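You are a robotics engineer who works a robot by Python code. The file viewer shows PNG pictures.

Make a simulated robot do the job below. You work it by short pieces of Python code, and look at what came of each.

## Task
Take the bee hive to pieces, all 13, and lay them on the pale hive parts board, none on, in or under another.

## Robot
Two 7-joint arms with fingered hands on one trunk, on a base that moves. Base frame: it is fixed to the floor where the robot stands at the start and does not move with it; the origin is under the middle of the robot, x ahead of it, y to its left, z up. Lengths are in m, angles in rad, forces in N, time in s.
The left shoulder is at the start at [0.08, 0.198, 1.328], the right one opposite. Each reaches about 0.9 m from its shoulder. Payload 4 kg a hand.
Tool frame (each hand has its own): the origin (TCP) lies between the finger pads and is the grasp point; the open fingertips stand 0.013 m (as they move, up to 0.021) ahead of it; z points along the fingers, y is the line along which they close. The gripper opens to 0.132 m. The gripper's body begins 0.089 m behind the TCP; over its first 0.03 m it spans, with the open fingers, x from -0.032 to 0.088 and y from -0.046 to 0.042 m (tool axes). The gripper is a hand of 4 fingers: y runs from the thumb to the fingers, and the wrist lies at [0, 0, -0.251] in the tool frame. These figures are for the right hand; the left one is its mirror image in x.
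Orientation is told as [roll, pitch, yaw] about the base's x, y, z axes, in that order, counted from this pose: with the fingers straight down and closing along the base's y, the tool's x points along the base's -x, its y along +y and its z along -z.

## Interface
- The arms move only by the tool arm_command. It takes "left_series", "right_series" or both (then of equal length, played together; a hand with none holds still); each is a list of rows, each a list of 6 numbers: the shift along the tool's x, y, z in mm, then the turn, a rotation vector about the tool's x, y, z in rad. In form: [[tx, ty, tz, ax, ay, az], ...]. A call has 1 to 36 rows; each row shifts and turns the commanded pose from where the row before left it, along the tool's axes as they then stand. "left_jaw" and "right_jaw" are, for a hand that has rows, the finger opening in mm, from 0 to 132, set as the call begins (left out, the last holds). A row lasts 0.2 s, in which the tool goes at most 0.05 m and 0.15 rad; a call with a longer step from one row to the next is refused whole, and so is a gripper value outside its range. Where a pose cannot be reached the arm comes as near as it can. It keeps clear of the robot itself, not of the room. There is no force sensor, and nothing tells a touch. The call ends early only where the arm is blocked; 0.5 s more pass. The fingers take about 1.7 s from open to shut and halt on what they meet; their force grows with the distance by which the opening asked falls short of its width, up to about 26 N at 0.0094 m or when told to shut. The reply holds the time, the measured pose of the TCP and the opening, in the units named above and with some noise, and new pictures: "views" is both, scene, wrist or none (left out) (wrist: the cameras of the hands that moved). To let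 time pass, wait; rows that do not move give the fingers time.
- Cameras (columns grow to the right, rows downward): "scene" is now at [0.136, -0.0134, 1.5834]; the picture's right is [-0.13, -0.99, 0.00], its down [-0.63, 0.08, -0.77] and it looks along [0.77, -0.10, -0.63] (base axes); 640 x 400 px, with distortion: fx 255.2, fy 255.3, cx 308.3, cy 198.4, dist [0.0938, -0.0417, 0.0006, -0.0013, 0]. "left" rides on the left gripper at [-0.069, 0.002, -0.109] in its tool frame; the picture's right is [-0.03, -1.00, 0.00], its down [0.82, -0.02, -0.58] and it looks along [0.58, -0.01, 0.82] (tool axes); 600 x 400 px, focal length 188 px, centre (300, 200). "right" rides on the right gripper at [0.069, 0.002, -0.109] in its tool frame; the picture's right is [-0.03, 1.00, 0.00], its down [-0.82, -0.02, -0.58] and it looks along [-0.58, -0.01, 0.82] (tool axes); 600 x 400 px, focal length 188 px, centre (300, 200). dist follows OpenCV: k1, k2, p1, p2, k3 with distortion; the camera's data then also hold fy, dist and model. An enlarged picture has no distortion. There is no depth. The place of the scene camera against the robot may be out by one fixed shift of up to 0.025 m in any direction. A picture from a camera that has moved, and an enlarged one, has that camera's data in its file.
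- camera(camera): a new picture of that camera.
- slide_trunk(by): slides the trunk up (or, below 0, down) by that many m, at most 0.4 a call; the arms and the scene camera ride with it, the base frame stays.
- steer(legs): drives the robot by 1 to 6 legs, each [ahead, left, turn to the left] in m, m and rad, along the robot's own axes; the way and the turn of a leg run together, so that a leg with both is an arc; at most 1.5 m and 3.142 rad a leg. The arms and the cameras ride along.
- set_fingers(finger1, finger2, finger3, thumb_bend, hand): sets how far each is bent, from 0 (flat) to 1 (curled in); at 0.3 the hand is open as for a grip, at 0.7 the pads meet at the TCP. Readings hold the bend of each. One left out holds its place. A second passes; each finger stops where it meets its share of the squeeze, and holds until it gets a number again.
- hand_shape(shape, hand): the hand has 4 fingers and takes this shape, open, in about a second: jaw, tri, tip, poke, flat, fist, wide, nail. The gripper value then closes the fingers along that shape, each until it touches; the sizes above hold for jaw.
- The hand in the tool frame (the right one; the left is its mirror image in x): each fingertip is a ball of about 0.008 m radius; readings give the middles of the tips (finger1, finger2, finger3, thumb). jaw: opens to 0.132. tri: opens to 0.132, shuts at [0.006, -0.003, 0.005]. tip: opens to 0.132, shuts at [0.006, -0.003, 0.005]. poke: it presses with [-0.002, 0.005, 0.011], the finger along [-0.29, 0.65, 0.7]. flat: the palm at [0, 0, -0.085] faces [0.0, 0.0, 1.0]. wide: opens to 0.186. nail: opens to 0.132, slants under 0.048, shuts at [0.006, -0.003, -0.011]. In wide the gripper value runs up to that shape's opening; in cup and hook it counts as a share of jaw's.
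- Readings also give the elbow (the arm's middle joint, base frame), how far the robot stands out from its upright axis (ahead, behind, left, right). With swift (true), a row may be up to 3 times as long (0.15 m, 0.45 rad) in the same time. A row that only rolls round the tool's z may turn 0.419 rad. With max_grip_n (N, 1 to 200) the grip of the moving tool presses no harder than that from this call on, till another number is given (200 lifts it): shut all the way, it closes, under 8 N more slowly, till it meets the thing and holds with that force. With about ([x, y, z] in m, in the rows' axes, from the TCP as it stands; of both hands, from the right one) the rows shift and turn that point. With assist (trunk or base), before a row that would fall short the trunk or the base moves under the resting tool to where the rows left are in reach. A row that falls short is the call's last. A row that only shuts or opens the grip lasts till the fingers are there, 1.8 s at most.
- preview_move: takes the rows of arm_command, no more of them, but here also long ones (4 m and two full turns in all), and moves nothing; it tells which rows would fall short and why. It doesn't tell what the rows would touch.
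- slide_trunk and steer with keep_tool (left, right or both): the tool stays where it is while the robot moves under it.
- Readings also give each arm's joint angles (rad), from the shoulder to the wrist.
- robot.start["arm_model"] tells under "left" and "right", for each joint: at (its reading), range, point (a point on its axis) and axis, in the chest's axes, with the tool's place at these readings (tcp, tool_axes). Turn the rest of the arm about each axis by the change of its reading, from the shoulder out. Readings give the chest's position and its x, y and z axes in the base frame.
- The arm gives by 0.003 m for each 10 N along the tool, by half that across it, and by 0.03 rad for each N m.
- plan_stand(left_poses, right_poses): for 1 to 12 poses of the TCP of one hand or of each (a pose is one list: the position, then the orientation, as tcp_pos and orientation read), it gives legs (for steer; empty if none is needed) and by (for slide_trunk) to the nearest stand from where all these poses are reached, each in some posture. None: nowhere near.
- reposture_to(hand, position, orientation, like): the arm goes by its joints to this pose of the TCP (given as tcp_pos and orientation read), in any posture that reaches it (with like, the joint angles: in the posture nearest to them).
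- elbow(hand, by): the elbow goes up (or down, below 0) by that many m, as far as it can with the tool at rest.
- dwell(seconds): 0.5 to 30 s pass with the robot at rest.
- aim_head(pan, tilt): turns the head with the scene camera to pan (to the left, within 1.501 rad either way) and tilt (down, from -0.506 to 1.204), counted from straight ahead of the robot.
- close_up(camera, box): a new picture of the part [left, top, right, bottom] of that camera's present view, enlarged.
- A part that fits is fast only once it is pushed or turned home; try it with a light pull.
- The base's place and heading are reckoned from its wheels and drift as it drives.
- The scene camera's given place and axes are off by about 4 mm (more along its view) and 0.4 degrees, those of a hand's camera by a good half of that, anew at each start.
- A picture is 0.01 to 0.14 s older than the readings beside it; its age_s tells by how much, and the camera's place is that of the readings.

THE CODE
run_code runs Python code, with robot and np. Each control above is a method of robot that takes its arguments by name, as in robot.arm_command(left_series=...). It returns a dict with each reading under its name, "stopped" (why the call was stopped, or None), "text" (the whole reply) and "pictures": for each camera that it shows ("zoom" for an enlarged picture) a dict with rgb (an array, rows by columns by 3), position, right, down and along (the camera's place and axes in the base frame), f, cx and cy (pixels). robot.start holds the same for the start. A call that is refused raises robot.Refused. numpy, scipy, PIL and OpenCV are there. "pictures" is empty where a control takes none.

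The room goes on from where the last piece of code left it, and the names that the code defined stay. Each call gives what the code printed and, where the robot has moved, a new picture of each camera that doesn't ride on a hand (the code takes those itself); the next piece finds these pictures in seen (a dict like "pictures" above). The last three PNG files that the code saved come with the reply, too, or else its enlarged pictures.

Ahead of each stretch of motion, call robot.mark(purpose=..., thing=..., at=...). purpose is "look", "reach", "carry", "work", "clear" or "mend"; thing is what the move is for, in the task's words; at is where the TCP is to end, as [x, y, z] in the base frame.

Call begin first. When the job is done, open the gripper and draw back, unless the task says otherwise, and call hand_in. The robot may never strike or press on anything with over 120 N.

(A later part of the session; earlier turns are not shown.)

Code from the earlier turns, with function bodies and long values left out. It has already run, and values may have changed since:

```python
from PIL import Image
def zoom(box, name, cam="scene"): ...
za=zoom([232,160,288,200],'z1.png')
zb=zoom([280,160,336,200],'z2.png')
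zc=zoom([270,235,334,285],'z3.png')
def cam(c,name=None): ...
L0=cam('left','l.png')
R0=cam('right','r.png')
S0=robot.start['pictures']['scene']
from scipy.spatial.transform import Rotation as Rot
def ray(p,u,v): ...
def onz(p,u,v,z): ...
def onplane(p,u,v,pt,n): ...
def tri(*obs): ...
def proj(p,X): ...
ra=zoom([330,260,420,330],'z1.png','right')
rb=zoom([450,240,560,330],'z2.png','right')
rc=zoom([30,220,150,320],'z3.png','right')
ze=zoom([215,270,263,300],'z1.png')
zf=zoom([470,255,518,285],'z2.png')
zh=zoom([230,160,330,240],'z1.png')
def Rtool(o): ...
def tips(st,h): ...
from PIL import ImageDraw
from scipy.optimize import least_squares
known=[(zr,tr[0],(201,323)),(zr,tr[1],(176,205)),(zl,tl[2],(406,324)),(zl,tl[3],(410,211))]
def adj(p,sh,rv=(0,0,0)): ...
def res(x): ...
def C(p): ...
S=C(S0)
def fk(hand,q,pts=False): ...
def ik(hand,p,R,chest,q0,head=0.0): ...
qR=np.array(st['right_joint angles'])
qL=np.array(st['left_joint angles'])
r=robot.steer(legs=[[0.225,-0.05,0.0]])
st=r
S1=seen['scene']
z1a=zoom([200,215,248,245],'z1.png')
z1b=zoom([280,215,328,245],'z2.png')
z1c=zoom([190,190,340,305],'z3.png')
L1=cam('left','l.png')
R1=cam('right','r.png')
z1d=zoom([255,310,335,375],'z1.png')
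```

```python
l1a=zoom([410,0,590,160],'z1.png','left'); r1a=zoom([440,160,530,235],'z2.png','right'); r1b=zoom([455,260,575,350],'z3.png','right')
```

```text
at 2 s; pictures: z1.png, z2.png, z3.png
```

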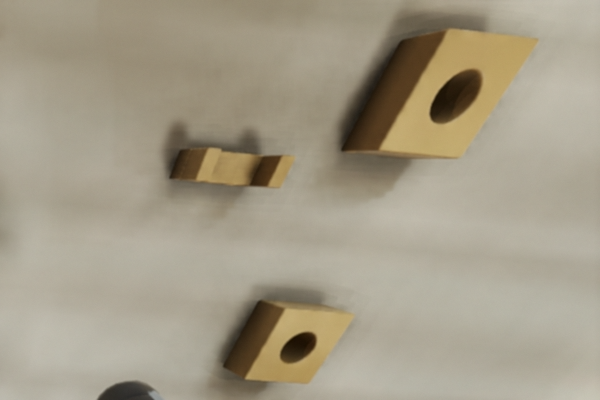

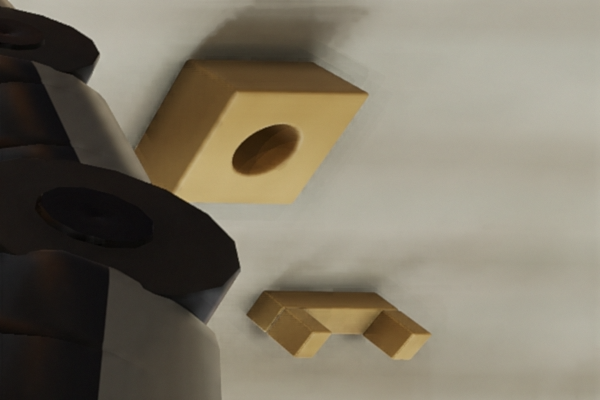

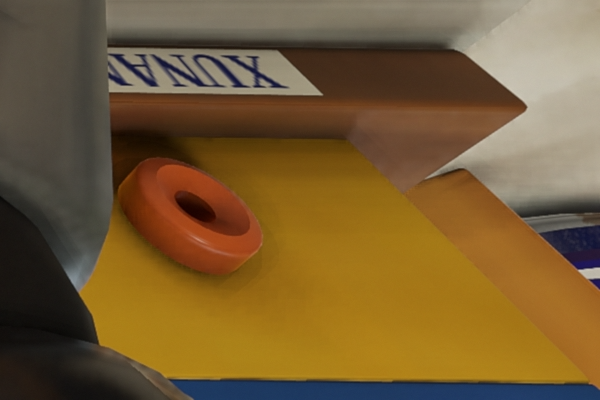

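```python
def adjc(p,x):
    # x: shift(3) and rotation(3) in the camera's own axes
    B=np.array([p['right'],p['down'],p['along']]).T
    q=dict(p); q['position']=np.array(p['position'])+B@x[:3]; B2=B@Rot.from_rotvec(x[3:6]).as_matrix()
    q['right'],q['down'],q['along']=B2.T; return q
def odo(p,y):
    q=dict(p); R=Rot.from_rotvec([0,y[3],y[2]]).as_matrix(); q['position']=R@np.array(p['position'])+[y[0],y[1],0]
    for k in ('right','down','along'): q[k]=R@np.array(p[k])
    return q
# (picture, camera, old stand?, u, v)
PT={
'nFL':[(z1d,'s',0,289,253),(l1a,'l',0,285,306),(r1a,'r',0,293,204),(zc,'s',1,320,238)],
'nFR':[(z1d,'s',0,360,249),(l1a,'l',0,353,316),(zc,'s',1,388,236),(ra,'r',1,292,239)],
'nNR':[(z1d,'s',0,364,327),(l1a,'l',0,308,383),(r1a,'r',0,235,92),(zc,'s',1,393,292)],
'nNL':[(z1d,'s',0,291,332),(l1a,'l',0,244,379),(r1a,'r',0,368,94),(zc,'s',1,323,295)],
'nH':[(z1d,'s',0,325,289),(l1a,'l',0,298,347),(r1a,'r',0,266,149),(zc,'s',1,356,264)],
'nNLb':[(z1d,'s',0,292,346),(l1a,'l',0,223,366),(r1a,'r',0,313,63)],
'nNRb':[(z1d,'s',0,363,341),(r1a,'r',0,188,60),(zc,'s',1,392,313),(ra,'r',1,298,156)],
'fFL':[(z1d,'s',0,287,60),(l1a,'l',0,447,29),(zc,'s',1,312,93)],
'fFR':[(z1d,'s',0,351,56),(l1a,'l',0,538,39),(zc,'s',1,375,91),(ra,'r',1,242,340)],
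'fNR':[(z1d,'s',0,355,122),(l1a,'l',0,459,157),(zc,'s',1,379,140)],
'fH':[(z1d,'s',0,320,90),(l1a,'l',0,456,96),(zc,'s',1,345,117)],
'fNLb':[(z1d,'s',0,289,141),(l1a,'l',0,342,150)],
'baseNLt':[(r1b,'r',0,526,107),(z1c,'s',0,141,361),(zh,'s',1,123,348)],
'baseNLb':[(r1b,'r',0,457,50),(z1c,'s',0,146,375),(zh,'s',1,127,371)],
'yNLb':[(r1b,'r',0,346,140),(z1c,'s',0,208,333),(zh,'s',1,198,325)],
'yNLt':[(r1b,'r',0,590,384),(z1c,'s',0,191,281),(zh,'s',1,184,251)],
'boardNL':[(ze,'s',1,172,243),(rb,'r',1,350,178)],
'boardNR':[(zf,'s',1,359,247),(rc,'r',1,161,212)],
'nutL':[(z1a,'s',0,236,205),(za,'s',1,162,193)],
'nutR':[(z1b,'s',0,303,146),(zb,'s',1,345,167)],
'wLl':[(z1a,'s',0,151,181),(za,'s',1,114,176)],
'wLr':[(z1a,'s',0,302,174),(za,'s',1,203,173)],
'wRl':[(z1b,'s',0,230,123),(zb,'s',1,302,149)],
'wRr':[(z1b,'s',0,374,116),(zb,'s',1,388,147)],
'roofNR':[(z1c,'s',0,418,220),(zh,'s',1,439,174)],
'roofNL':[(z1c,'s',0,173,234),(zh,'s',1,170,183)],
'roofFR':[(z1c,'s',0,413,69),(zh,'s',1,427,37)],
'ridgeN':[(z1c,'s',0,289,178),(zh,'s',1,299,111)],
'baseFR':[(z1c,'s',0,471,170),(zh,'s',1,491,173)],
'baseNR':[(z1c,'s',0,488,338),(zh,'s',1,514,331)],
}
names=list(PT)
def getcam(x,p,c,old):
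    q=adjc(p,{'s':x[0:6],'l':x[6:12],'r':x[12:18]}[c])
    return odo(q,x[18:22]) if old else q
def res(x):
    r=[]
    for i,n in enumerate(names):
        P=x[22+3*i:25+3*i]
        for p,c,old,u,v in PT[n]:
            sig=max(1.5,p['f']/(255 if c=='s' else 188)*0.25)
            r+=list((proj(getcam(x,p,c,old),P)-(u,v))/sig)
    for p,Xk,uv in known: r+=list((proj(adjc(p,x[:6]),Xk)-uv)/5)
    r+=list(x[:3]/0.015)+list(x[3:6]/0.005)
    for k in (6,12): r+=list(x[k:k+3]/0.0018)+list(x[k+3:k+6]/0.003)
    r+=list(x[18:22]/[0.005,0.005,0.006,0.002])
    return np.array(r)
x0=np.r_[np.zeros(22),np.concatenate([tri(*[(p,u,v) for p,c,o,u,v in PT[n]])[0] for n in names])]
s=least_squares(res,x0); x=s.x; print(x[:22].reshape(-1,2).ravel(), np.sqrt(np.mean(s.fun**2)), np.abs(s.fun).max())
P3={n:x[22+3*i:25+3*i] for i,n in enumerate(names)}
for n in names: print(n,P3[n])
CAL={'scene':x[:6].copy(),'left':x[6:12].copy(),'right':x[12:18].copy()}
```

```text
[-0.0079  0.0044  0.0153 -0.0004 -0.0061 -0.004   0.0005 -0.0006 -0.0025  0.0011  0.0013 -0.0002  0.0005 -0.0005  0.0005  0.0016 -0.0013  0.0012 -0.004
 -0.0003  0.0015  0.0002] 0.3183727547140971 1.3934342539879003
nFL [ 0.6118 -0.0422  0.9258]
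nFR [ 0.6098 -0.0678  0.9258]
nNR [ 0.5852 -0.0668  0.9255]
nNL [ 0.5863 -0.0414  0.9257]
nH [ 0.5983 -0.0545  0.9258]
nNLb [ 0.5863 -0.0414  0.9128]
nNRb [ 0.5851 -0.0665  0.9126]
fFL [ 0.6813 -0.046   0.9256]
fFR [ 0.68   -0.0713  0.9257]
fNR [ 0.6548 -0.0702  0.9256]
fH [ 0.6681 -0.0581  0.9261]
fNLb [ 0.656  -0.0447  0.9135]
baseNLt [0.7655 0.151  0.9369]
baseNLb [0.7659 0.1521 0.9148]
yNLb [0.7824 0.1013 0.9379]
yNLt [0.7825 0.1009 1.0079]
boardNL [0.569  0.1708 0.9127]
boardNR [ 0.5333 -0.6075  0.909 ]
nutL [0.8577 0.123  1.0807]
nutR [ 0.8463 -0.0969  1.0811]
wLl [0.8589 0.1377 1.088 ]
wLr [0.8572 0.1085 1.0881]
wRl [ 0.8457 -0.0824  1.09  ]
wRr [ 0.8454 -0.1112  1.0887]
roofNR [ 0.7746 -0.068   1.0624]
roofNL [0.7777 0.1012 1.0687]
roofFR [ 0.9295 -0.0757  1.0672]
ridgeN [0.7744 0.0161 1.1191]
baseFR [ 0.9273 -0.1247  0.9368]
baseNR [ 0.7549 -0.1172  0.9333]
at 2 s; pictures: none, as the robot has not moved
```

```python
def CS(p): return adjc(p,CAL['scene'])
def CL(p): return adjc(p,CAL['left'])
def CR(p): return adjc(p,CAL['right'])
ODO=x[18:22].copy()
yawH=-0.052; ex=np.array([np.cos(yawH),np.sin(yawH),0]); ey=np.array([-ex[1],ex[0],0])
nR=P3['nutR']; nL=P3['nutL']
for n,uv in dict(tipL_in=(243,126),tipL_out=(218,131),lowL=(220,158),footL=(246,182),tipR_out=(388,123),lowR=(388,152),footR=(363,176),bossL=(266,156),bossR=(341,152)).items():
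    q=onplane(CS(z1b),*uv,nR-ex*0.002,ex); print(n,round((q-nR)@ey,4),round(q[2],4))
print('boss front top',onplane(CS(z1b),304,179,nR-ex*0.008,ex),'bottom',onplane(CS(z1b),304,211,nR-ex*0.008,ex))
print('ear top front',onz(CS(z1b),250,253,1.069),onz(CS(z1b),184,255,1.069),onz(CS(z1b),181,128,1.069))
So=odo(CS(S0),ODO); Sn=CS(S1)
c,e=tri((So,155,101),(Sn,96,135)); print('crock rim',c,e, np.linalg.norm(onz(Sn,149,126,c[2])-c))
for p,uv in ((So,(219,150)),(Sn,(190,195)),(Sn,(178,160))):
    o,d=ray(p,*uv); n=np.cross(d,[0,0,1]); n/=np.linalg.norm(n); t=np.dot((c-o)[:2],d[:2])/np.dot(d[:2],d[:2]); print('radius',abs(np.dot(c-o,n)),'z',(o+t*d)[2])
print('towel top',tri((So,252,115),(Sn,233,143)))
print('leg top',tri((So,210,178),(Sn,177,228)))
chest=np.array(st['chest position'])
for hand,p,yaw in [('left',[0.858,0.123,1.089],1.52),('right',[0.846,-0.097,1.089],-1.62)]:
    q,ep,er=ik(hand,p,Rtool([0,0,yaw]),chest,qL+[0,0,0,0,0,0,yaw] if hand=='left' else qR-[0,0,0,0,0,0,yaw]); print(hand,p,q,round(ep,4),round(er,3))
```

```text
tipL_in 0.0118 1.0896
tipL_out 0.0168 1.0886
lowL 0.0166 1.0809
footL 0.0116 1.0737
tipR_out -0.017 1.0885
lowR -0.017 1.0803
footR -0.0119 1.0738
bossL 0.0074 1.0808
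bossR -0.0076 1.081
boss front top [ 0.8383 -0.0964  1.08  ] bottom [ 0.8384 -0.0962  1.0708]
ear top front [ 0.83   -0.0846  1.069 ] [ 0.831  -0.0715  1.069 ] [ 0.8663 -0.0735  1.069 ]
crock rim [0.9725 0.3497 1.2996] [0.0011, 0.0011] 0.10334153701835903
radius 0.13800059904023093 z 1.1127994980538656
radius 0.1315403268618675 z 1.0757433054006724
radius 0.13521730041368724 z 1.1973731774013034
towel top (array([1.1396, 0.0949, 1.1842]), [0.0006, 0.0006])
leg top (array([0.8984, 0.2383, 1.0654]), [0.0024, 0.0024])
left [0.858, 0.123, 1.089] [-0.0449  0.6427  0.9231  0.4943  1.8449  2.8621 -1.3025] 0.0 0.0
right [0.846, -0.097, 1.089] [-0.2697  0.6949  0.8388  0.5264  1.8451  2.8623  2.1639] 0.0 0.0
at 2 s; pictures: none, as the robot has not moved
```

```python
from scipy.interpolate import PchipInterpolator
CMD={h:np.r_[st[h+'_tcp_pos'],st[h+'_orientation']].astype(float) for h in ('left','right')}
def sample(start,wps,vmax=0.04,wmax=0.135,n=None,ease=True):
    W=np.array([start]+[list(w) for w in wps],float)
    seg=np.maximum(np.linalg.norm(np.diff(W[:,:3],axis=0),axis=1)/vmax,np.linalg.norm(np.diff(W[:,3:],axis=0),axis=1)/wmax)+1e-6
    s=np.r_[0,np.cumsum(seg)]
    f=PchipInterpolator(s,W,axis=0) if len(W)>2 else (lambda t: W[0]+np.outer(np.array(t)/s[-1],W[1]-W[0]))
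    tt=np.linspace(0,s[-1],400); D=f(tt)
    c=np.r_[0,np.cumsum(np.maximum(np.linalg.norm(np.diff(D[:,:3],axis=0),axis=1)/vmax,np.linalg.norm(np.diff(D[:,3:],axis=0),axis=1)/wmax)+1e-9)]
    def prof(n):
        w=np.ones(n)
        if ease and n>=3: w[0]=0.6; w[-1]=0.45
        return w
    if n is None:
        n=1
        while c[-1]/prof(n).sum()>1.0001: n+=1
    u=np.cumsum(prof(n)); u=u/u[-1]*c[-1]
    return f(np.interp(u,c,tt))
def torows(start,poses):
    p=np.array(start[:3]); R=Rtool(start[3:]); rows=[]
    for q in poses:
        R2=Rtool(q[3:]); rows.append([float(v) for v in np.r_[R.T@(q[:3]-p)*1000,Rot.from_matrix(R.T@R2).as_rotvec()]]); p=q[:3]; R=R2
    return rows
def meas(h,r=None):
    r=r or st; m=np.r_[r[h+'_tcp_pos'],r[h+'_orientation']].astype(float)
    m[5]+=2*np.pi*np.round((CMD[h][5]-m[5])/(2*np.pi)); return m
def show(r,hs):
    print('t',r['time_s'],'stopped',r['stopped'])
    for h in hs: print(h,'pose',meas(h,r),'err',meas(h,r)-CMD[h],'gap',r[h+'_finger_gap'],'bend',r[h+'_bend'],'q',r[h+'_joint angles'])
def play(P,**kw):
    global st
    n=max(len(v) for v in P.values()); a={}
    for h,v in P.items():
        v=np.array(list(v)+[v[-1]]*(n-len(v))); P[h]=v; a[h+'_series']=torows(CMD[h],v)
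    r=robot.arm_command(**a,**kw); st=r
    for h,v in P.items(): CMD[h]=v[-1].copy()
    show(r,P)
    if r['stopped']: print(r['text'])
    return r
def plan(left=None,right=None,vmax=0.04,wmax=0.135,n=None):
    W={h:w for h,w in (('left',left),('right',right)) if w is not None}
    if n is None: n=max(len(sample(CMD[h],w,vmax,wmax)) for h,w in W.items())
    return {h:sample(CMD[h],w,vmax,wmax,n) for h,w in W.items()}
def prev(P):
    r=robot.preview_move(**{h+'_series':torows(CMD[h],v) for h,v in P.items()}); print(r['text']); return r
def move(left=None,right=None,vmax=0.04,wmax=0.135,n=None,**kw): return play(plan(left,right,vmax,wmax,n),**kw)
yL=np.pi/2+yawH; yR=-np.pi/2+yawH
P=plan(left=[[0.66,0.113,1.11,0,0,0.6],[0.79,0.12,1.15,0,0,1.25],[0.8577,0.123,1.125,0,0,yL]],right=[[0.67,-0.19,1.11,0,0,-0.65],[0.79,-0.12,1.15,0,0,-1.35],[0.8463,-0.097,1.125,0,0,yR]])
print(P['left']); r=prev(P)
```

```text
[[0.5857 0.1089 1.0053 0.     0.0008 0.0699]
 [0.5998 0.1097 1.0353 0.     0.0006 0.1863]
 [0.6152 0.1106 1.0622 0.     0.0003 0.3027]
 [0.6319 0.1115 1.0851 0.     0.0001 0.4191]
 [0.6497 0.1124 1.1028 0.     0.     0.5355]
 [0.6686 0.1135 1.1149 0.     0.     0.652 ]
 [0.6893 0.1146 1.1255 0.     0.     0.7684]
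 [0.7117 0.1159 1.1349 0.     0.     0.8848]
 [0.7355 0.1172 1.1425 0.     0.     1.0012]
 [0.7605 0.1185 1.1477 0.     0.     1.1176]
 [0.7864 0.1198 1.15   0.     0.     1.2341]
 [0.814  0.1211 1.1454 0.     0.     1.3505]
 [0.8439 0.1224 1.1321 0.     0.     1.4669]
 [0.8577 0.123  1.125  0.     0.     1.5188]]
left hand would fall short: row 1, 2, 3, 4, 5, 6, 7, 8, 9 (row 1: joint 3, 6 at its end (1 is at the shoulder); short by 0.019 m and 0.07 rad; another posture of the arm reaches the last pose; with assist the robot looks for a place from which the rows are in reach)
right hand would fall short: row 1, 2, 3, 4, 5, 6, 7, 8, 9, 10 (row 1: joint 3, 6 at its end (1 is at the shoulder); short by 0.019 m and 0.052 rad; another posture of the arm reaches the last pose; with assist the robot looks for a place from which the rows are in reach)
left fingertips at the last pose, as now bent (base frame): [[0.782, 0.145, 1.121], [0.78, 0.109, 1.121], [0.928, 0.101, 1.121], [0.93, 0.137, 1.121]]
right fingertips at the last pose, as now bent (base frame): [[0.919, -0.081, 1.121], [0.917, -0.117, 1.121], [0.77, -0.109, 1.121], [0.772, -0.073, 1.121]]
at 2 s; pictures: scene
```

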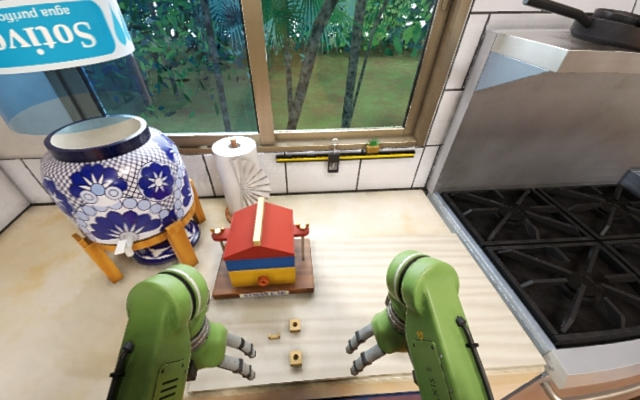

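```python
print('dz(tcp-chest) : reachable horizontal distance from shoulder axis')
for dz in np.arange(-0.52,-0.05,0.04):
    ok=[]; q0=qR.copy()
    for d in np.arange(0.16,0.66,0.02):
        q,ep,er=ik('right',[0.079+d,-0.1975,dz],Rtool([0,0,0]),np.zeros(3),q0); q0=q
        if ep<0.0005 and er<0.006: ok.append(round(d,2))
    print(round(dz,2), (ok[0],ok[-1]) if ok else None)
```

```text
dz(tcp-chest) : reachable horizontal distance from shoulder axis
-0.52 (np.float64(0.16), np.float64(0.58))
-0.48 (np.float64(0.16), np.float64(0.6))
-0.44 (np.float64(0.16), np.float64(0.62))
-0.4 (np.float64(0.16), np.float64(0.62))
-0.36 (np.float64(0.22), np.float64(0.62))
-0.32 (np.float64(0.38), np.float64(0.64))
-0.28 (np.float64(0.44), np.float64(0.64))
-0.24 (np.float64(0.48), np.float64(0.64))
-0.2 (np.float64(0.48), np.float64(0.64))
-0.16 (np.float64(0.54), np.float64(0.64))
-0.12 (np.float64(0.58), np.float64(0.62))
-0.08 (np.float64(0.6), np.float64(0.62))
at 2 s; pictures: none, as the robot has not moved
```

```python
robot.mark(purpose="reach",thing="wing nuts of the bee hive",at=[0.846,-0.097,1.125])
st=robot.slide_trunk(by=0.10)
def sync(hs=('left','right')):
    for h in hs: CMD[h]=meas(h)
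sync(); show(st,['left','right']); print(st['chest position'])
for h in CMD: CMD[h][3:5]=0
P=plan(left=[[0.68,0.114,1.095,0,0,0.58],[0.78,0.12,1.122,0,0,1.12],[0.8577,0.123,1.125,0,0,yL]],right=[[0.67,-0.19,1.095,0,0,-0.63],[0.77,-0.13,1.122,0,0,-1.2],[0.8463,-0.097,1.125,0,0,yR]])
r=prev(P)
if 'fall short' not in r['text']:
    r=play(P,left_jaw=36,right_jaw=36)
    L2=cam('left','l.png'); R2=cam('right','r.png')
```

```text
t 4.1 stopped None
left pose [0.5766 0.1082 1.0853 0.     0.     0.    ] err [0. 0. 0. 0. 0. 0.] gap 0.1321 bend [0.3, 0.3, 0.3, 0.3] q [-0.147, -1.0, 1.674, 1.388, 1.852, 2.855, -2.716]
right pose [ 0.5587 -0.242   1.0866  0.      0.002  -0.001 ] err [0. 0. 0. 0. 0. 0.] gap 0.1319 bend [0.3, 0.3, 0.3, 0.3] q [-0.017, -1.108, 1.674, 1.489, 1.868, 2.838, 0.316]
[0.2224, -0.0482, 1.4253]
every row is in reach
left fingertips at the last pose, as now bent (base frame): [[0.784, 0.145, 1.122], [0.782, 0.109, 1.122], [0.93, 0.102, 1.122], [0.931, 0.137, 1.122]]
right fingertips at the last pose, as now bent (base frame): [[0.92, -0.082, 1.121], [0.918, -0.118, 1.121], [0.77, -0.11, 1.121], [0.772, -0.074, 1.121]]
t 8.0 stopped None
left pose [ 0.8564  0.1239  1.1255 -0.003   0.002   1.52  ] err [-0.0013  0.0009  0.0005 -0.003   0.002   0.0012] gap 0.0367 bend [0.59, 0.59, 0.59, 0.59] q [-0.047, 0.525, 0.935, 0.508, 2.1, 2.576, -1.049]
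right pose [ 0.8438 -0.0964  1.1262 -0.001  -0.001  -1.625 ] err [-0.0025  0.0006  0.0012 -0.001  -0.001  -0.0022] gap 0.0352 bend [0.59, 0.59, 0.59, 0.59] q [-0.271, 0.579, 0.869, 0.508, 2.112, 2.555, 2.436]
at 8 s; pictures: scene, l.png, r.png
```

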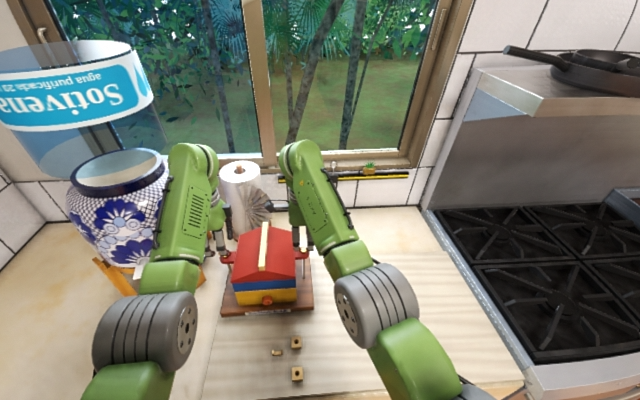

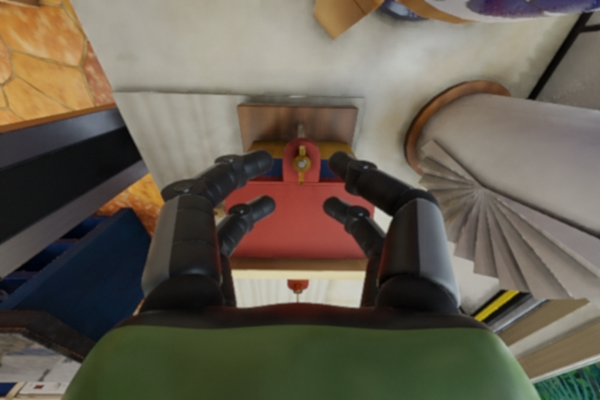

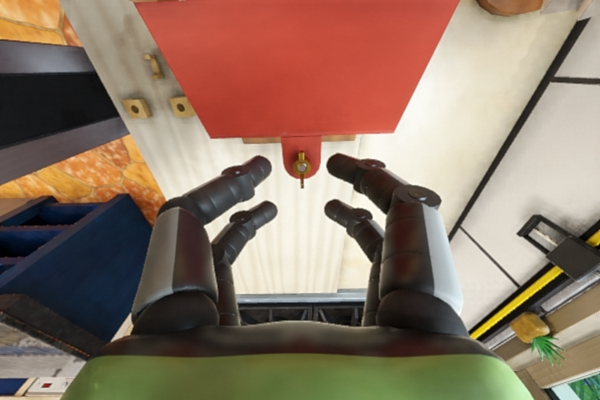

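```python
l2a=zoom([255,130,350,195],'z1.png','left'); r2a=zoom([255,135,350,200],'z2.png','right'); s2a=zoom([205,215,325,285],'z3.png')
print(proj(CL(l2a),nL),proj(CR(r2a),nR),proj(CS(s2a),nL),proj(CS(s2a),nR))
```

```text
[306.6492 208.3264] [288.9009 175.3579] [107.3012 219.3987] [524.1007 196.9725]
at 8 s; pictures: z1.png, z2.png, z3.png
```

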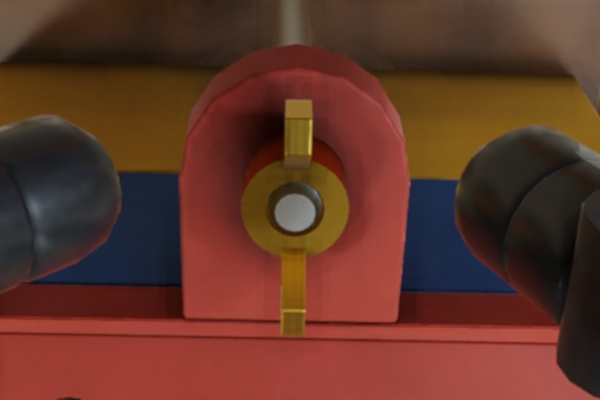

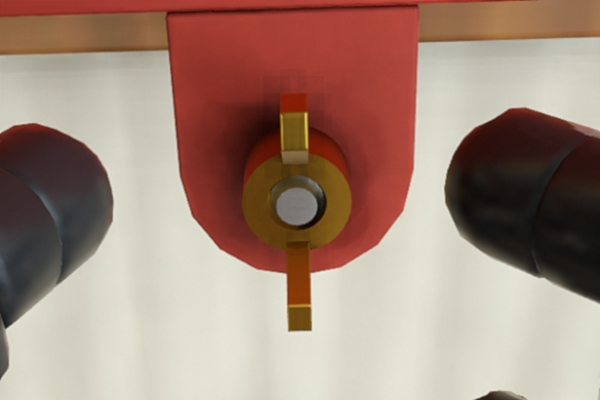

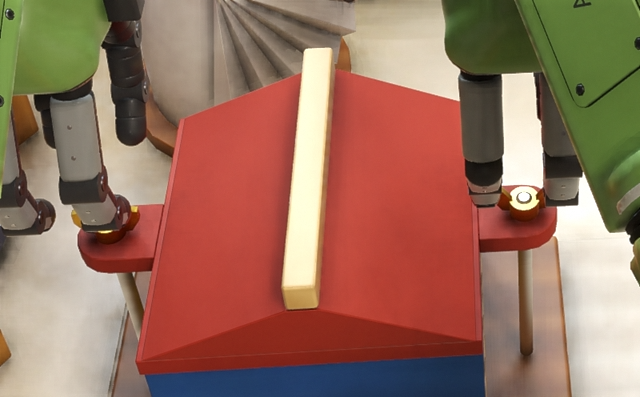

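```python
print('L',tri((CL(l2a),294,213),(CS(z1a),236,205)), onz(CL(l2a),294,213,1.0815))
print('R',tri((CR(r2a),297,207),(CS(s2a),524,197),(CS(z1b),303,146)), onz(CR(r2a),297,207,1.0815))
print('L wings',onz(CL(l2a),298,161,1.089),onz(CL(l2a),293,324,1.089))
print('R wings',onz(CR(r2a),295,157,1.089),onz(CR(r2a),300,319,1.089))
def overlay(z,h,name,r=None,extra=()):
    r=r or st; im=Image.fromarray(z['rgb']); d=ImageDraw.Draw(im); q=adjc(z,CAL[z.get('cam',h)])
    for t in tips(r,h):
        u,v=proj(q,t); r_=0.008*q['f']/np.dot(t-q['position'],q['along']); d.ellipse([u-r_,v-r_,u+r_,v+r_],outline=(0,255,0))
    for t in extra:
        u,v=proj(q,t); d.line([u-6,v,u+6,v],fill=(0,255,255)); d.line([u,v-6,u,v+6],fill=(0,255,255))
    im.save(name)
a=zoom([225,135,375,235],'z1.png','left'); overlay(a,'left','z1.png')
b=zoom([225,135,375,235],'z2.png','right'); overlay(b,'right','z2.png')
print(st['left_fingertips'],st['right_fingertips'])
print(a['position'],b['position'], L2['position'],R2['position'])
```

```text
L (array([0.856 , 0.1227, 1.0821]), [0.0003, 0.0003]) [0.8558 0.1227 1.0815]
R (array([ 0.8461, -0.0981,  1.0826]), [0.003, 0.0016, 0.0015]) [ 0.8471 -0.1018  1.0815]
L wings [0.8565 0.1338 1.089 ] [0.8553 0.1082 1.089 ]
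R wings [ 0.8476 -0.0908  1.089 ] [ 0.8464 -0.1162  1.089 ]
[[-0.0176, 0.0255, 0.0051], [0.0181, 0.0261, 0.0043], [0.018, -0.0262, 0.005], [-0.0174, -0.0262, 0.0062]] [[0.0175, 0.0264, 0.0045], [-0.0183, 0.0257, 0.0055], [-0.0181, -0.0261, 0.0049], [0.0177, -0.0262, 0.0048]]
[0.855  0.1931 1.237 ] [ 0.8508 -0.028   1.2353] [0.855  0.1931 1.237 ] [ 0.8508 -0.028   1.2353]
at 8 s; pictures: z1.png, z2.png
```

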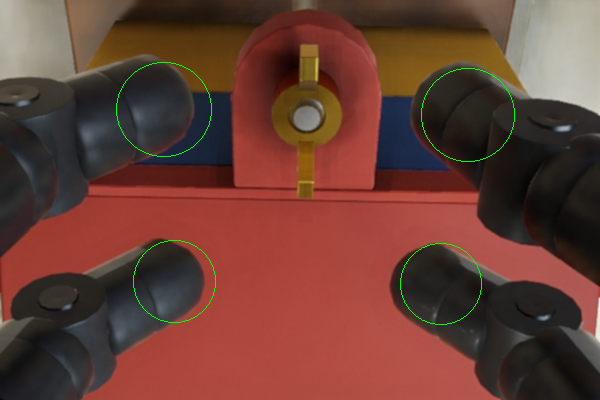

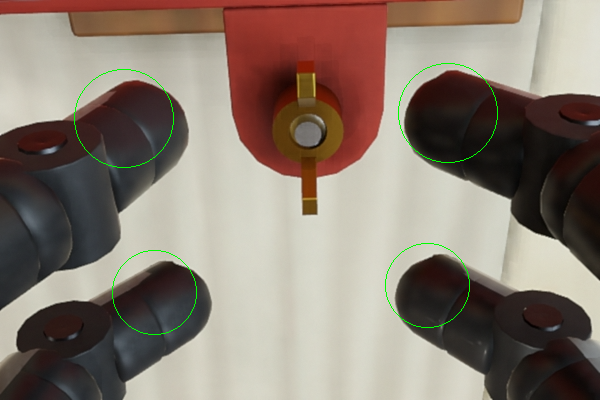

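```python
A=[];B=[]
for i in range(8):
    r=robot.camera(camera='left' if i%2 else 'right')
    if i==0: print(r['text'])
    p=list(r['pictures'].values())[0]
    print(r.get('left_tcp_pos'),r.get('right_tcp_pos'),r.get('right_orientation'),p['position'],p['along'])
```

```text
taken
None None None [ 0.8508 -0.028   1.2353] [-0.0454 -0.5766 -0.8158]
None None None [0.855  0.1931 1.237 ] [-0.0125 -0.5795 -0.8149]
None None None [ 0.8508 -0.028   1.2353] [-0.0454 -0.5766 -0.8158]
None None None [0.855  0.1931 1.237 ] [-0.0125 -0.5795 -0.8149]
None None None [ 0.8508 -0.028   1.2353] [-0.0454 -0.5766 -0.8158]
None None None [0.855  0.1931 1.237 ] [-0.0125 -0.5795 -0.8149]
None None None [ 0.8508 -0.028   1.2353] [-0.0454 -0.5766 -0.8158]
None None None [0.855  0.1931 1.237 ] [-0.0125 -0.5795 -0.8149]
at 8 s; pictures: none, as the robot has not moved
```

```python
def orth(M):
    U,_,Vt=np.linalg.svd(M); return U@Vt
def Bof(p): return orth(np.array([p['right'],p['down'],p['along']]).T)
F=np.diag([-1.,1,-1])
MOUNT={'left':(np.array([-0.069,0.002,-0.109]),orth(F@Bof(L0))),'right':(np.array([0.069,0.002,-0.109]),orth(F@Bof(R0)))}
def toolfrom(p,h):
    t,B=MOUNT[h]; R=Bof(p)@B.T; return np.array(p['position'])-R@t,R
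def rpy(R): return Rot.from_matrix(R@F).as_euler('xyz')
for p,h in ((L0,'left'),(L1,'left'),(L2,'left'),(R0,'right'),(R1,'right'),(R2,'right')):
    t,R=toolfrom(p,h); print(h,t,rpy(R))
def tipsT(g,x=0.0178): 
    y=g/2+0.008; return np.array([[x,y,0.005],[-x,y,0.005],[-x,-y,0.005],[x,-y,0.005]])
def ov2(z,h,g,name,cal=None):
    t,R=toolfrom(z,h); im=Image.fromarray(z['rgb']); d=ImageDraw.Draw(im); q=adjc(z,CAL[h] if cal is None else cal)
    for P_ in t+tipsT(g)@R.T:
        u,v=proj(q,P_); r_=0.008*q['f']/np.dot(P_-q['position'],q['along']); d.ellipse([u-r_,v-r_,u+r_,v+r_],outline=(0,255,0)); print(h,round(u,1),round(v,1),round(r_,1))
    im=Image.fromarray((255*(np.array(im)/255.)**0.7).astype('uint8')); im.save(name)
ov2(a,'left',0.036,'z1.png'); ov2(b,'right',0.036,'z2.png')
```

```text
left [0.3538 0.1574 0.9875] [-0.  0. -0.]
left [0.5763 0.1083 0.987 ] [0.0038 0.0013 0.0018]
left [0.8536 0.1239 1.1281] [-0.0011  0.0019  1.5199]
right [ 0.3357 -0.1938  0.9882] [-0.  0.  0.]
right [ 0.5588 -0.2424  0.9867] [-0.0004  0.0029 -0.0008]
right [ 0.845  -0.097   1.1264] [-0.0018 -0.0018 -1.6237]
left 159.4 286.9 41.4
left 141.9 116.0 48.2
left 454.2 123.1 47.9
left 427.8 291.9 41.2
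right 452.7 113.0 49.4
right 435.7 288.0 42.3
right 161.7 294.0 42.1
right 132.7 121.0 49.1
at 8 s; pictures: z1.png, z2.png
```

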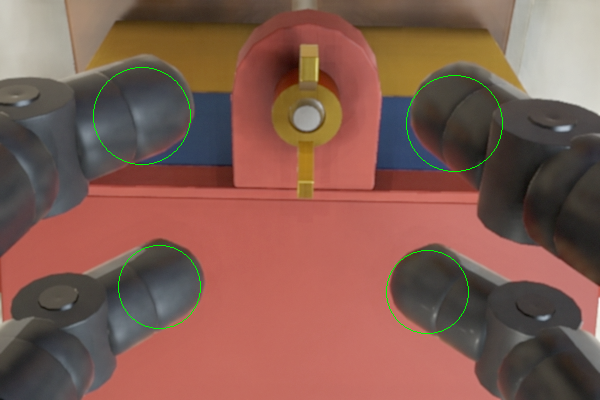

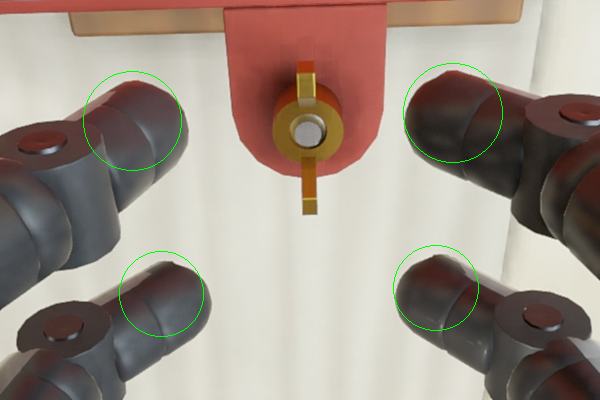

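```python
CAL['left'][:2]+=[-0.0007,0.0012]; CAL['right'][:2]+=[-0.0008,-0.0015]
def rebase(p,h,pose=None):
    # the hand camera placed by the commanded pose instead of the noisy one
    pose=CMD[h] if pose is None else pose
    R=Rtool(pose[3:]); t,B=MOUNT[h]; q=dict(p); q['position']=pose[:3]+R@t; q['right'],q['down'],q['along']=(R@B).T
    return adjc(q,CAL[h])
for h,z,c,w1,w2 in (('left',l2a,(294,213),(299,137),(293,324)),('right',r2a,(297,207),(294,131),(300,319))):
    q=rebase(z,h)
    for zz in (1.079,1.081,1.083):
        A_=onz(q,*w1,zz+0.0075);B_=onz(q,*w2,zz+0.0075)
        print(h,zz,'rod',onz(q,*c,zz),'wing mid',(A_+B_)/2,'span',round(np.linalg.norm(A_-B_),4),'ang',round(np.arctan2(*(A_-B_)[1::-1]),3))
```

```text
left 1.079 rod [0.8591 0.1209 1.079 ] wing mid [0.8593 0.1209 1.0865] span 0.0289 ang 1.521
left 1.081 rod [0.8591 0.1218 1.081 ] wing mid [0.8593 0.1219 1.0885] span 0.0285 ang 1.521
left 1.083 rod [0.8591 0.1227 1.083 ] wing mid [0.8593 0.1228 1.0905] span 0.0282 ang 1.521
right 1.079 rod [ 0.8478 -0.1005  1.079 ] wing mid [ 0.8478 -0.1004  1.0865] span 0.0291 ang 1.527
right 1.081 rod [ 0.8479 -0.0996  1.081 ] wing mid [ 0.8479 -0.0994  1.0885] span 0.0287 ang 1.527
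right 1.083 rod [ 0.8479 -0.0986  1.083 ] wing mid [ 0.8479 -0.0984  1.0905] span 0.0283 ang 1.527
at 8 s; pictures: none, as the robot has not moved
```

```python
NL_=np.array([0.8588,0.1215]); NR_=np.array([0.8476,-0.099]); yawH=-0.048; yL=np.pi/2+yawH; yR=-np.pi/2+yawH
robot.mark(purpose="reach",thing="wing nuts of the bee hive",at=[0.8476,-0.099,1.0885])
r=move(left=[[*NL_,1.0885,0,0,yL]],right=[[*NR_,1.0885,0,0,yR]],vmax=0.016,left_jaw=22,right_jaw=22)
def hold(hs,n=1,**kw): return play({h:[CMD[h].copy()]*n for h in hs},**kw)
a=zoom([225,135,375,235],'z1.png','left'); b=zoom([225,135,375,235],'z2.png','right')
for h,z in (('left',a),('right',b)):
    print(h,proj(rebase(z,h),[*CMD[h][:2],1.080]))
```

```text
t 9.3 stopped None
left pose [ 0.8583  0.1217  1.0893 -0.001   0.      1.52  ] err [-0.0005  0.0002  0.0008 -0.001   0.     -0.0028] gap 0.0206 bend [0.65, 0.65, 0.65, 0.64] q [-0.049, 0.506, 0.829, 0.59, 2.175, 2.48, -0.97]
right pose [ 0.8463 -0.0976  1.0882 -0.004  -0.002  -1.616 ] err [-0.0013  0.0014 -0.0003 -0.004  -0.002   0.0028] gap 0.0206 bend [0.64, 0.64, 0.64, 0.64] q [-0.267, 0.562, 0.764, 0.586, 2.182, 2.466, 2.496]
left [300.0501 194.4183]
right [300.062 208.876]
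at 9 s; pictures: scene, z1.png, z2.png
```

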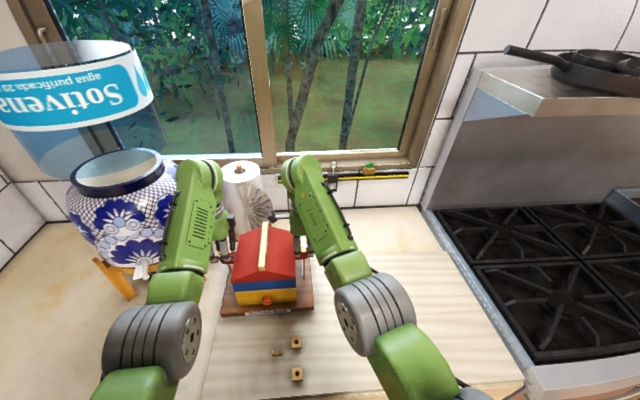

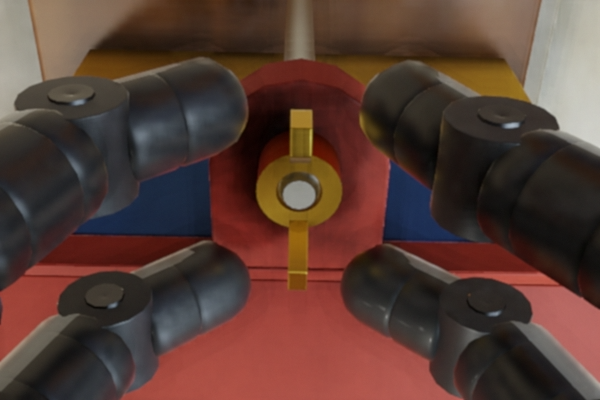

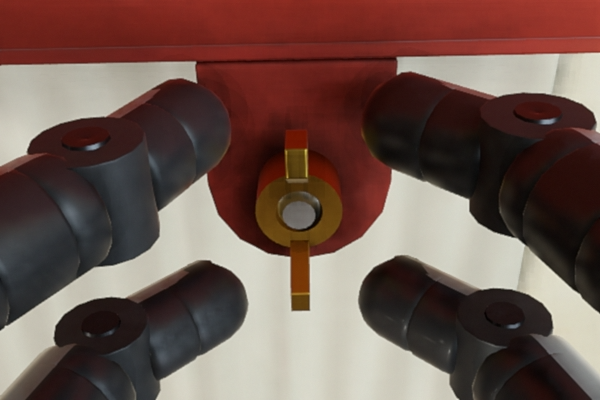

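```python
robot.mark(purpose="work",thing="wing nuts of the bee hive",at=[0.8476,-0.099,1.089])
r=hold(['left','right'],1,left_jaw=0,right_jaw=0)
a=zoom([225,135,375,235],'z1.png','left'); b=zoom([225,135,375,235],'z2.png','right')
print(st['left_fingertips'],st['right_fingertips'])
```

```text
t 11.3 stopped None
left pose [ 0.8578  0.121   1.0894 -0.001   0.005   1.522 ] err [-0.001  -0.0005  0.0009 -0.001   0.005  -0.0008] gap 0.0 bend [0.71, 0.71, 0.71, 0.72] q [-0.051, 0.501, 0.833, 0.592, 2.173, 2.484, -0.972]
right pose [ 0.8464 -0.0969  1.0876 -0.004  -0.002  -1.616 ] err [-0.0012  0.0021 -0.0009 -0.004  -0.002   0.0028] gap 0.0001 bend [0.71, 0.71, 0.71, 0.74] q [-0.267, 0.559, 0.766, 0.59, 2.182, 2.464, 2.498]
[[-0.018, 0.0066, 0.0042], [0.0179, 0.0066, 0.0039], [0.0183, -0.0048, 0.0034], [-0.0181, -0.0006, 0.0029]] [[0.0185, 0.005, 0.004], [-0.0182, 0.0073, 0.0035], [-0.0177, -0.0055, 0.004], [0.0195, -0.0025, 0.0023]]
at 11 s; pictures: scene, z1.png, z2.png
```

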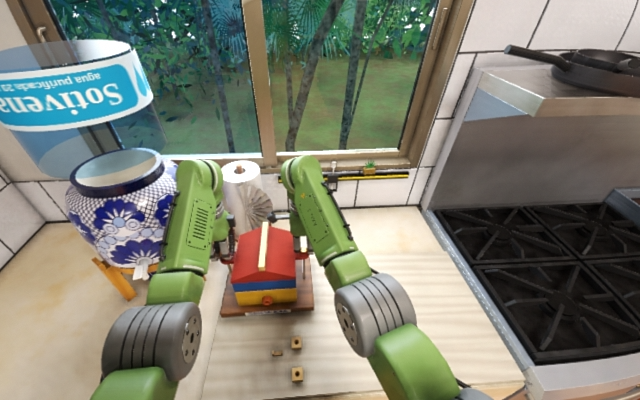

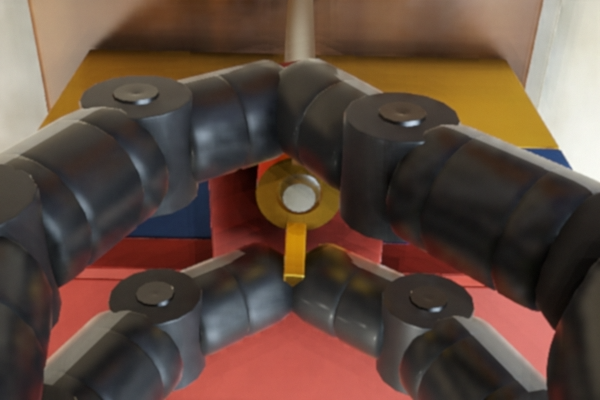

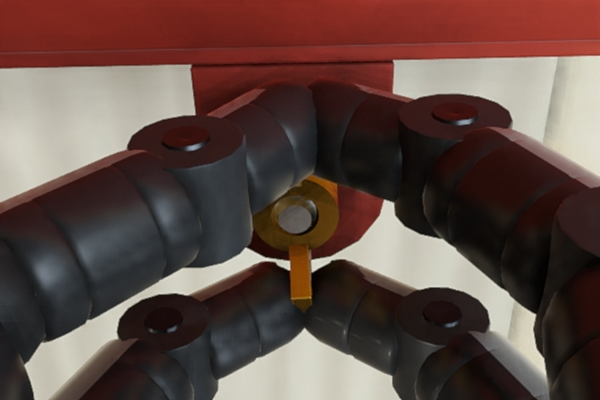

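```python
def turn(d,dz=0.0,hs=('left','right'),w=0.3,**kw):
    # pure roll rows
    d={h:(d[h] if isinstance(d,dict) else d) for h in hs}
    n=int(np.ceil(max(abs(v) for v in d.values())/w))
    return play({h:[CMD[h]+np.array([0,0,dz,0,0,d[h]])*(i+1)/n for i in range(n)] for h in hs},**kw)
r=turn(np.pi/2,w=0.2)
a=zoom([225,135,375,235],'z1.png','left'); b=zoom([225,135,375,235],'z2.png','right')
print(st['left_fingertips'],st['right_fingertips'])
```

```text
t 13.5 stopped None
left pose [ 0.8578  0.1205  1.0899  0.001  -0.002   3.095 ] err [-0.001  -0.001   0.0014  0.001  -0.002   0.0014] gap 0.0 bend [0.71, 0.71, 0.72, 0.71] q [-0.052, 0.595, 0.531, 0.881, 2.012, 2.679, 0.447]
right pose [ 0.8452 -0.0975  1.0879 -0.002  -0.002  -0.042 ] err [-0.0024  0.0015 -0.0006 -0.002  -0.002   0.006 ] gap 0.0001 bend [0.71, 0.71, 0.71, 0.74] q [-0.267, 0.52, 0.969, 0.328, 2.311, 2.281, 1.051]
[[-0.0187, 0.006, 0.0037], [0.0182, 0.0078, 0.0043], [0.0183, -0.0048, 0.0034], [-0.0181, -0.0006, 0.0029]] [[0.0185, 0.005, 0.004], [-0.0182, 0.0073, 0.0035], [-0.0177, -0.0055, 0.004], [0.0195, -0.0025, 0.0023]]
at 14 s; pictures: scene, z1.png, z2.png
```

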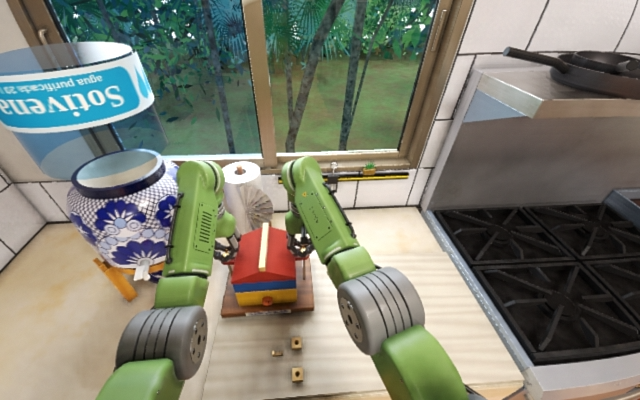

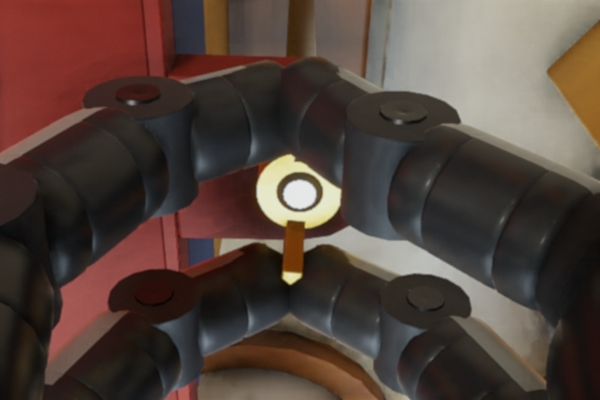

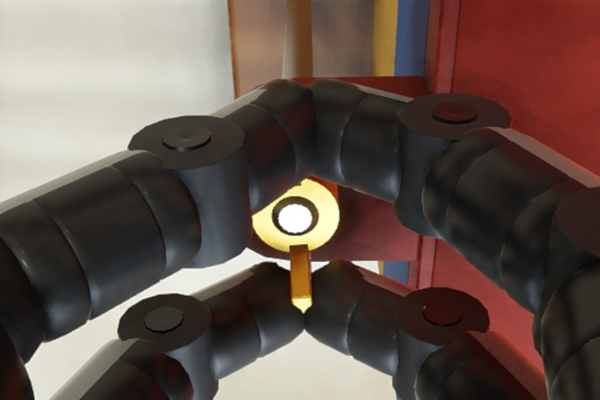

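```python
r=turn(2.3,dz=0.001,w=0.3)
a=zoom([225,135,375,235],'z1.png','left'); b=zoom([225,135,375,235],'z2.png','right'); s_=zoom([205,225,325,285],'z3.png')
print(st['left_fingertips'],st['right_fingertips'])
```

```text
t 15.6 stopped None
left pose [0.8572 0.1218 1.0898 0.     0.003  5.4012] err [-0.0016  0.0003  0.0003  0.      0.003   0.0076] gap 0.0 bend [0.71, 0.7, 0.72, 0.71] q [-0.051, 0.63, 0.442, 0.969, 1.923, 2.775, 2.663]
right pose [ 0.8467 -0.0989  1.0892  0.001  -0.004   2.259 ] err [-0.0009  0.0001 -0.0003  0.001  -0.004   0.007 ] gap 0.0002 bend [0.71, 0.71, 0.71, 0.74] q [-0.265, 0.529, 0.974, 0.316, 2.306, 2.292, -1.258]
[[-0.0187, 0.006, 0.0037], [0.0182, 0.0078, 0.0043], [0.0183, -0.0048, 0.0034], [-0.0191, -0.0022, 0.0026]] [[0.0185, 0.005, 0.004], [-0.0182, 0.0073, 0.0035], [-0.0177, -0.0055, 0.004], [0.0191, -0.0008, 0.0023]]
at 16 s; pictures: scene, z1.png, z2.png, z3.png
```

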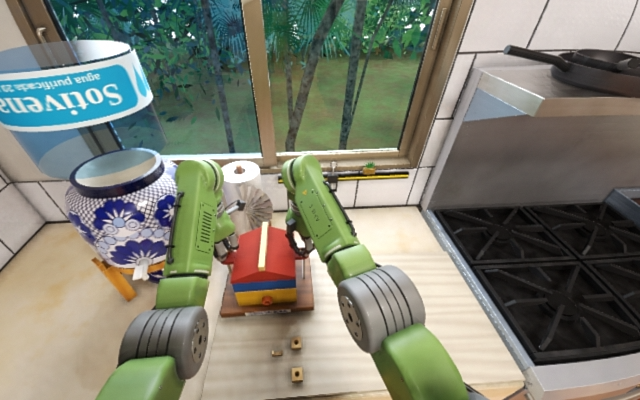

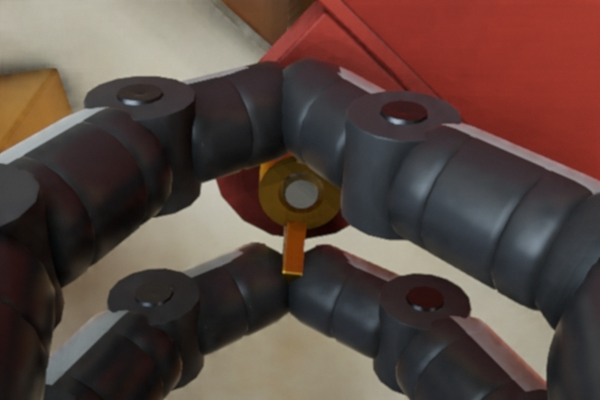

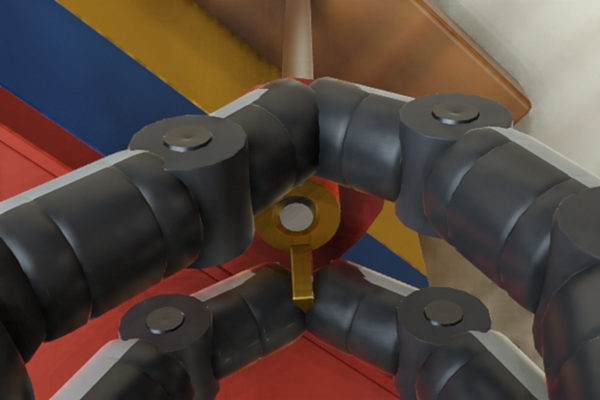

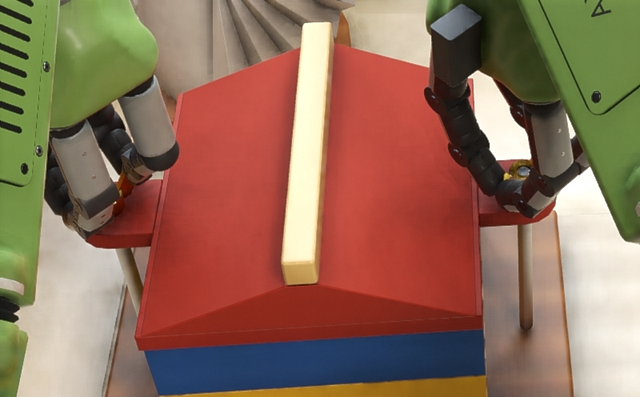

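```python
a=zoom([270,165,330,205],'z1.png','left'); b=zoom([270,168,330,208],'z2.png','right')
def rollrows(ds,w=0.4):
    rows=[]
    for d in ds:
        n=int(np.ceil(abs(d)/w)); rows+=[[0,0,0,0,0,-d/n]]*n
    return rows
print(robot.preview_move(left_series=rollrows([0.28,-2*np.pi]))['text'])
print(robot.preview_move(right_series=rollrows([1.72,-2*np.pi]))['text'])
```

```text
every row is in reach
left fingertips at the last pose, as now bent (base frame): [[0.876, 0.116, 1.087], [0.847, 0.139, 1.087], [0.84, 0.128, 1.087], [0.872, 0.109, 1.088]]
every row is in reach
right fingertips at the last pose, as now bent (base frame): [[0.862, -0.088, 1.086], [0.84, -0.116, 1.086], [0.83, -0.107, 1.086], [0.859, -0.083, 1.088]]
at 16 s; pictures: scene, z1.png, z2.png
```

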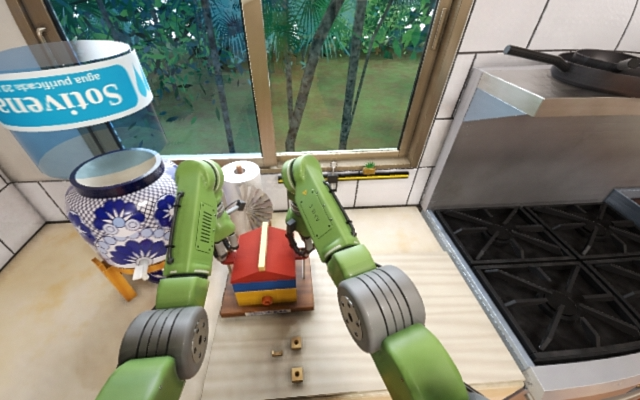

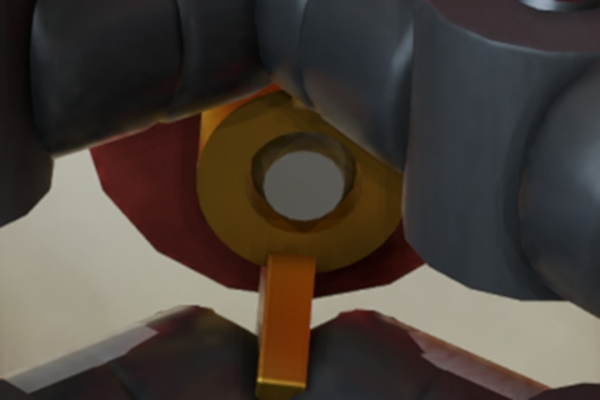

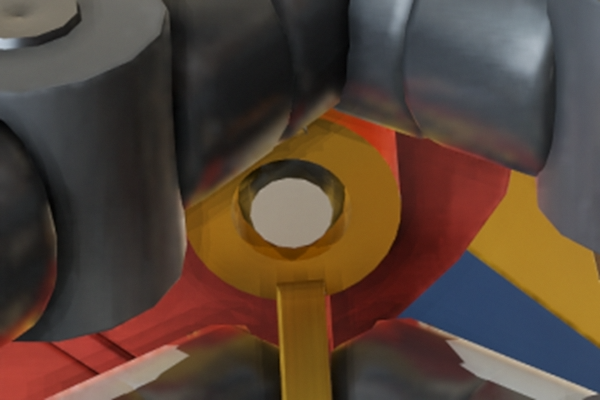

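```python
def rollposes(start,d,dz,n,lead=0):
    w=np.ones(n); 
    if n>=6: w[0]=0.6; w[-1]=0.5
    u=np.cumsum(w)/w.sum()
    return [start.copy()]*lead+[start+np.array([0,0,dz,0,0,d])*t for t in u]
def roll(d,dz=0.0,hs=('left','right'),lead=0,w=0.40,**kw):
    d={h:(d[h] if isinstance(d,dict) else d) for h in hs}; dz={h:(dz[h] if isinstance(dz,dict) else dz) for h in hs}
    m=max(abs(v) for v in d.values()); n=int(np.ceil(m/w)); 
    if n>=5: n=int(np.ceil(m/w+0.9))
    return play({h:rollposes(CMD[h],d[h],dz[h],n,lead) for h in hs},**kw)
r=roll({'left':0.28,'right':1.72},{'left':0.0003,'right':0.0007},w=0.35)
r=roll(-2*np.pi,0.0,lead=1,left_jaw=32,right_jaw=32)
a=zoom([250,150,350,235],'z1.png','left'); b=zoom([250,150,350,235],'z2.png','right')
```

```text
t 17.1 stopped None
left pose [0.8574 0.1221 1.0899 0.001  0.005  5.6762] err [-0.0014  0.0006  0.0001  0.001   0.005   0.0026] gap 0.0 bend [0.71, 0.7, 0.72, 0.71] q [-0.052, 0.639, 0.44, 0.976, 1.873, 2.829, 2.889]
right pose [ 0.8458 -0.099   1.0895  0.002  -0.004   3.9792] err [-0.0018  0.     -0.0007  0.002  -0.004   0.0072] gap 0.0002 bend [0.71, 0.71, 0.71, 0.74] q [-0.267, 0.543, 1.03, 0.227, 2.325, 2.257, -2.953]
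t 21.8 stopped None
left pose [ 0.8575  0.1206  1.0931 -0.003   0.003  -0.617 ] err [-0.0013 -0.0009  0.0033 -0.003   0.003  -0.0074] gap 0.0328 bend [0.6, 0.6, 0.6, 0.6] q [-0.049, 0.506, 1.096, 0.213, 2.313, 2.283, -2.967]
right pose [ 0.8465 -0.0969  1.0896 -0.001  -0.004  -2.31  ] err [-0.0011  0.0021 -0.0006 -0.001  -0.004   0.0012] gap 0.0329 bend [0.6, 0.6, 0.6, 0.6] q [-0.267, 0.714, 0.337, 0.998, 1.885, 2.817, 2.892]
at 22 s; pictures: scene, z1.png, z2.png
```

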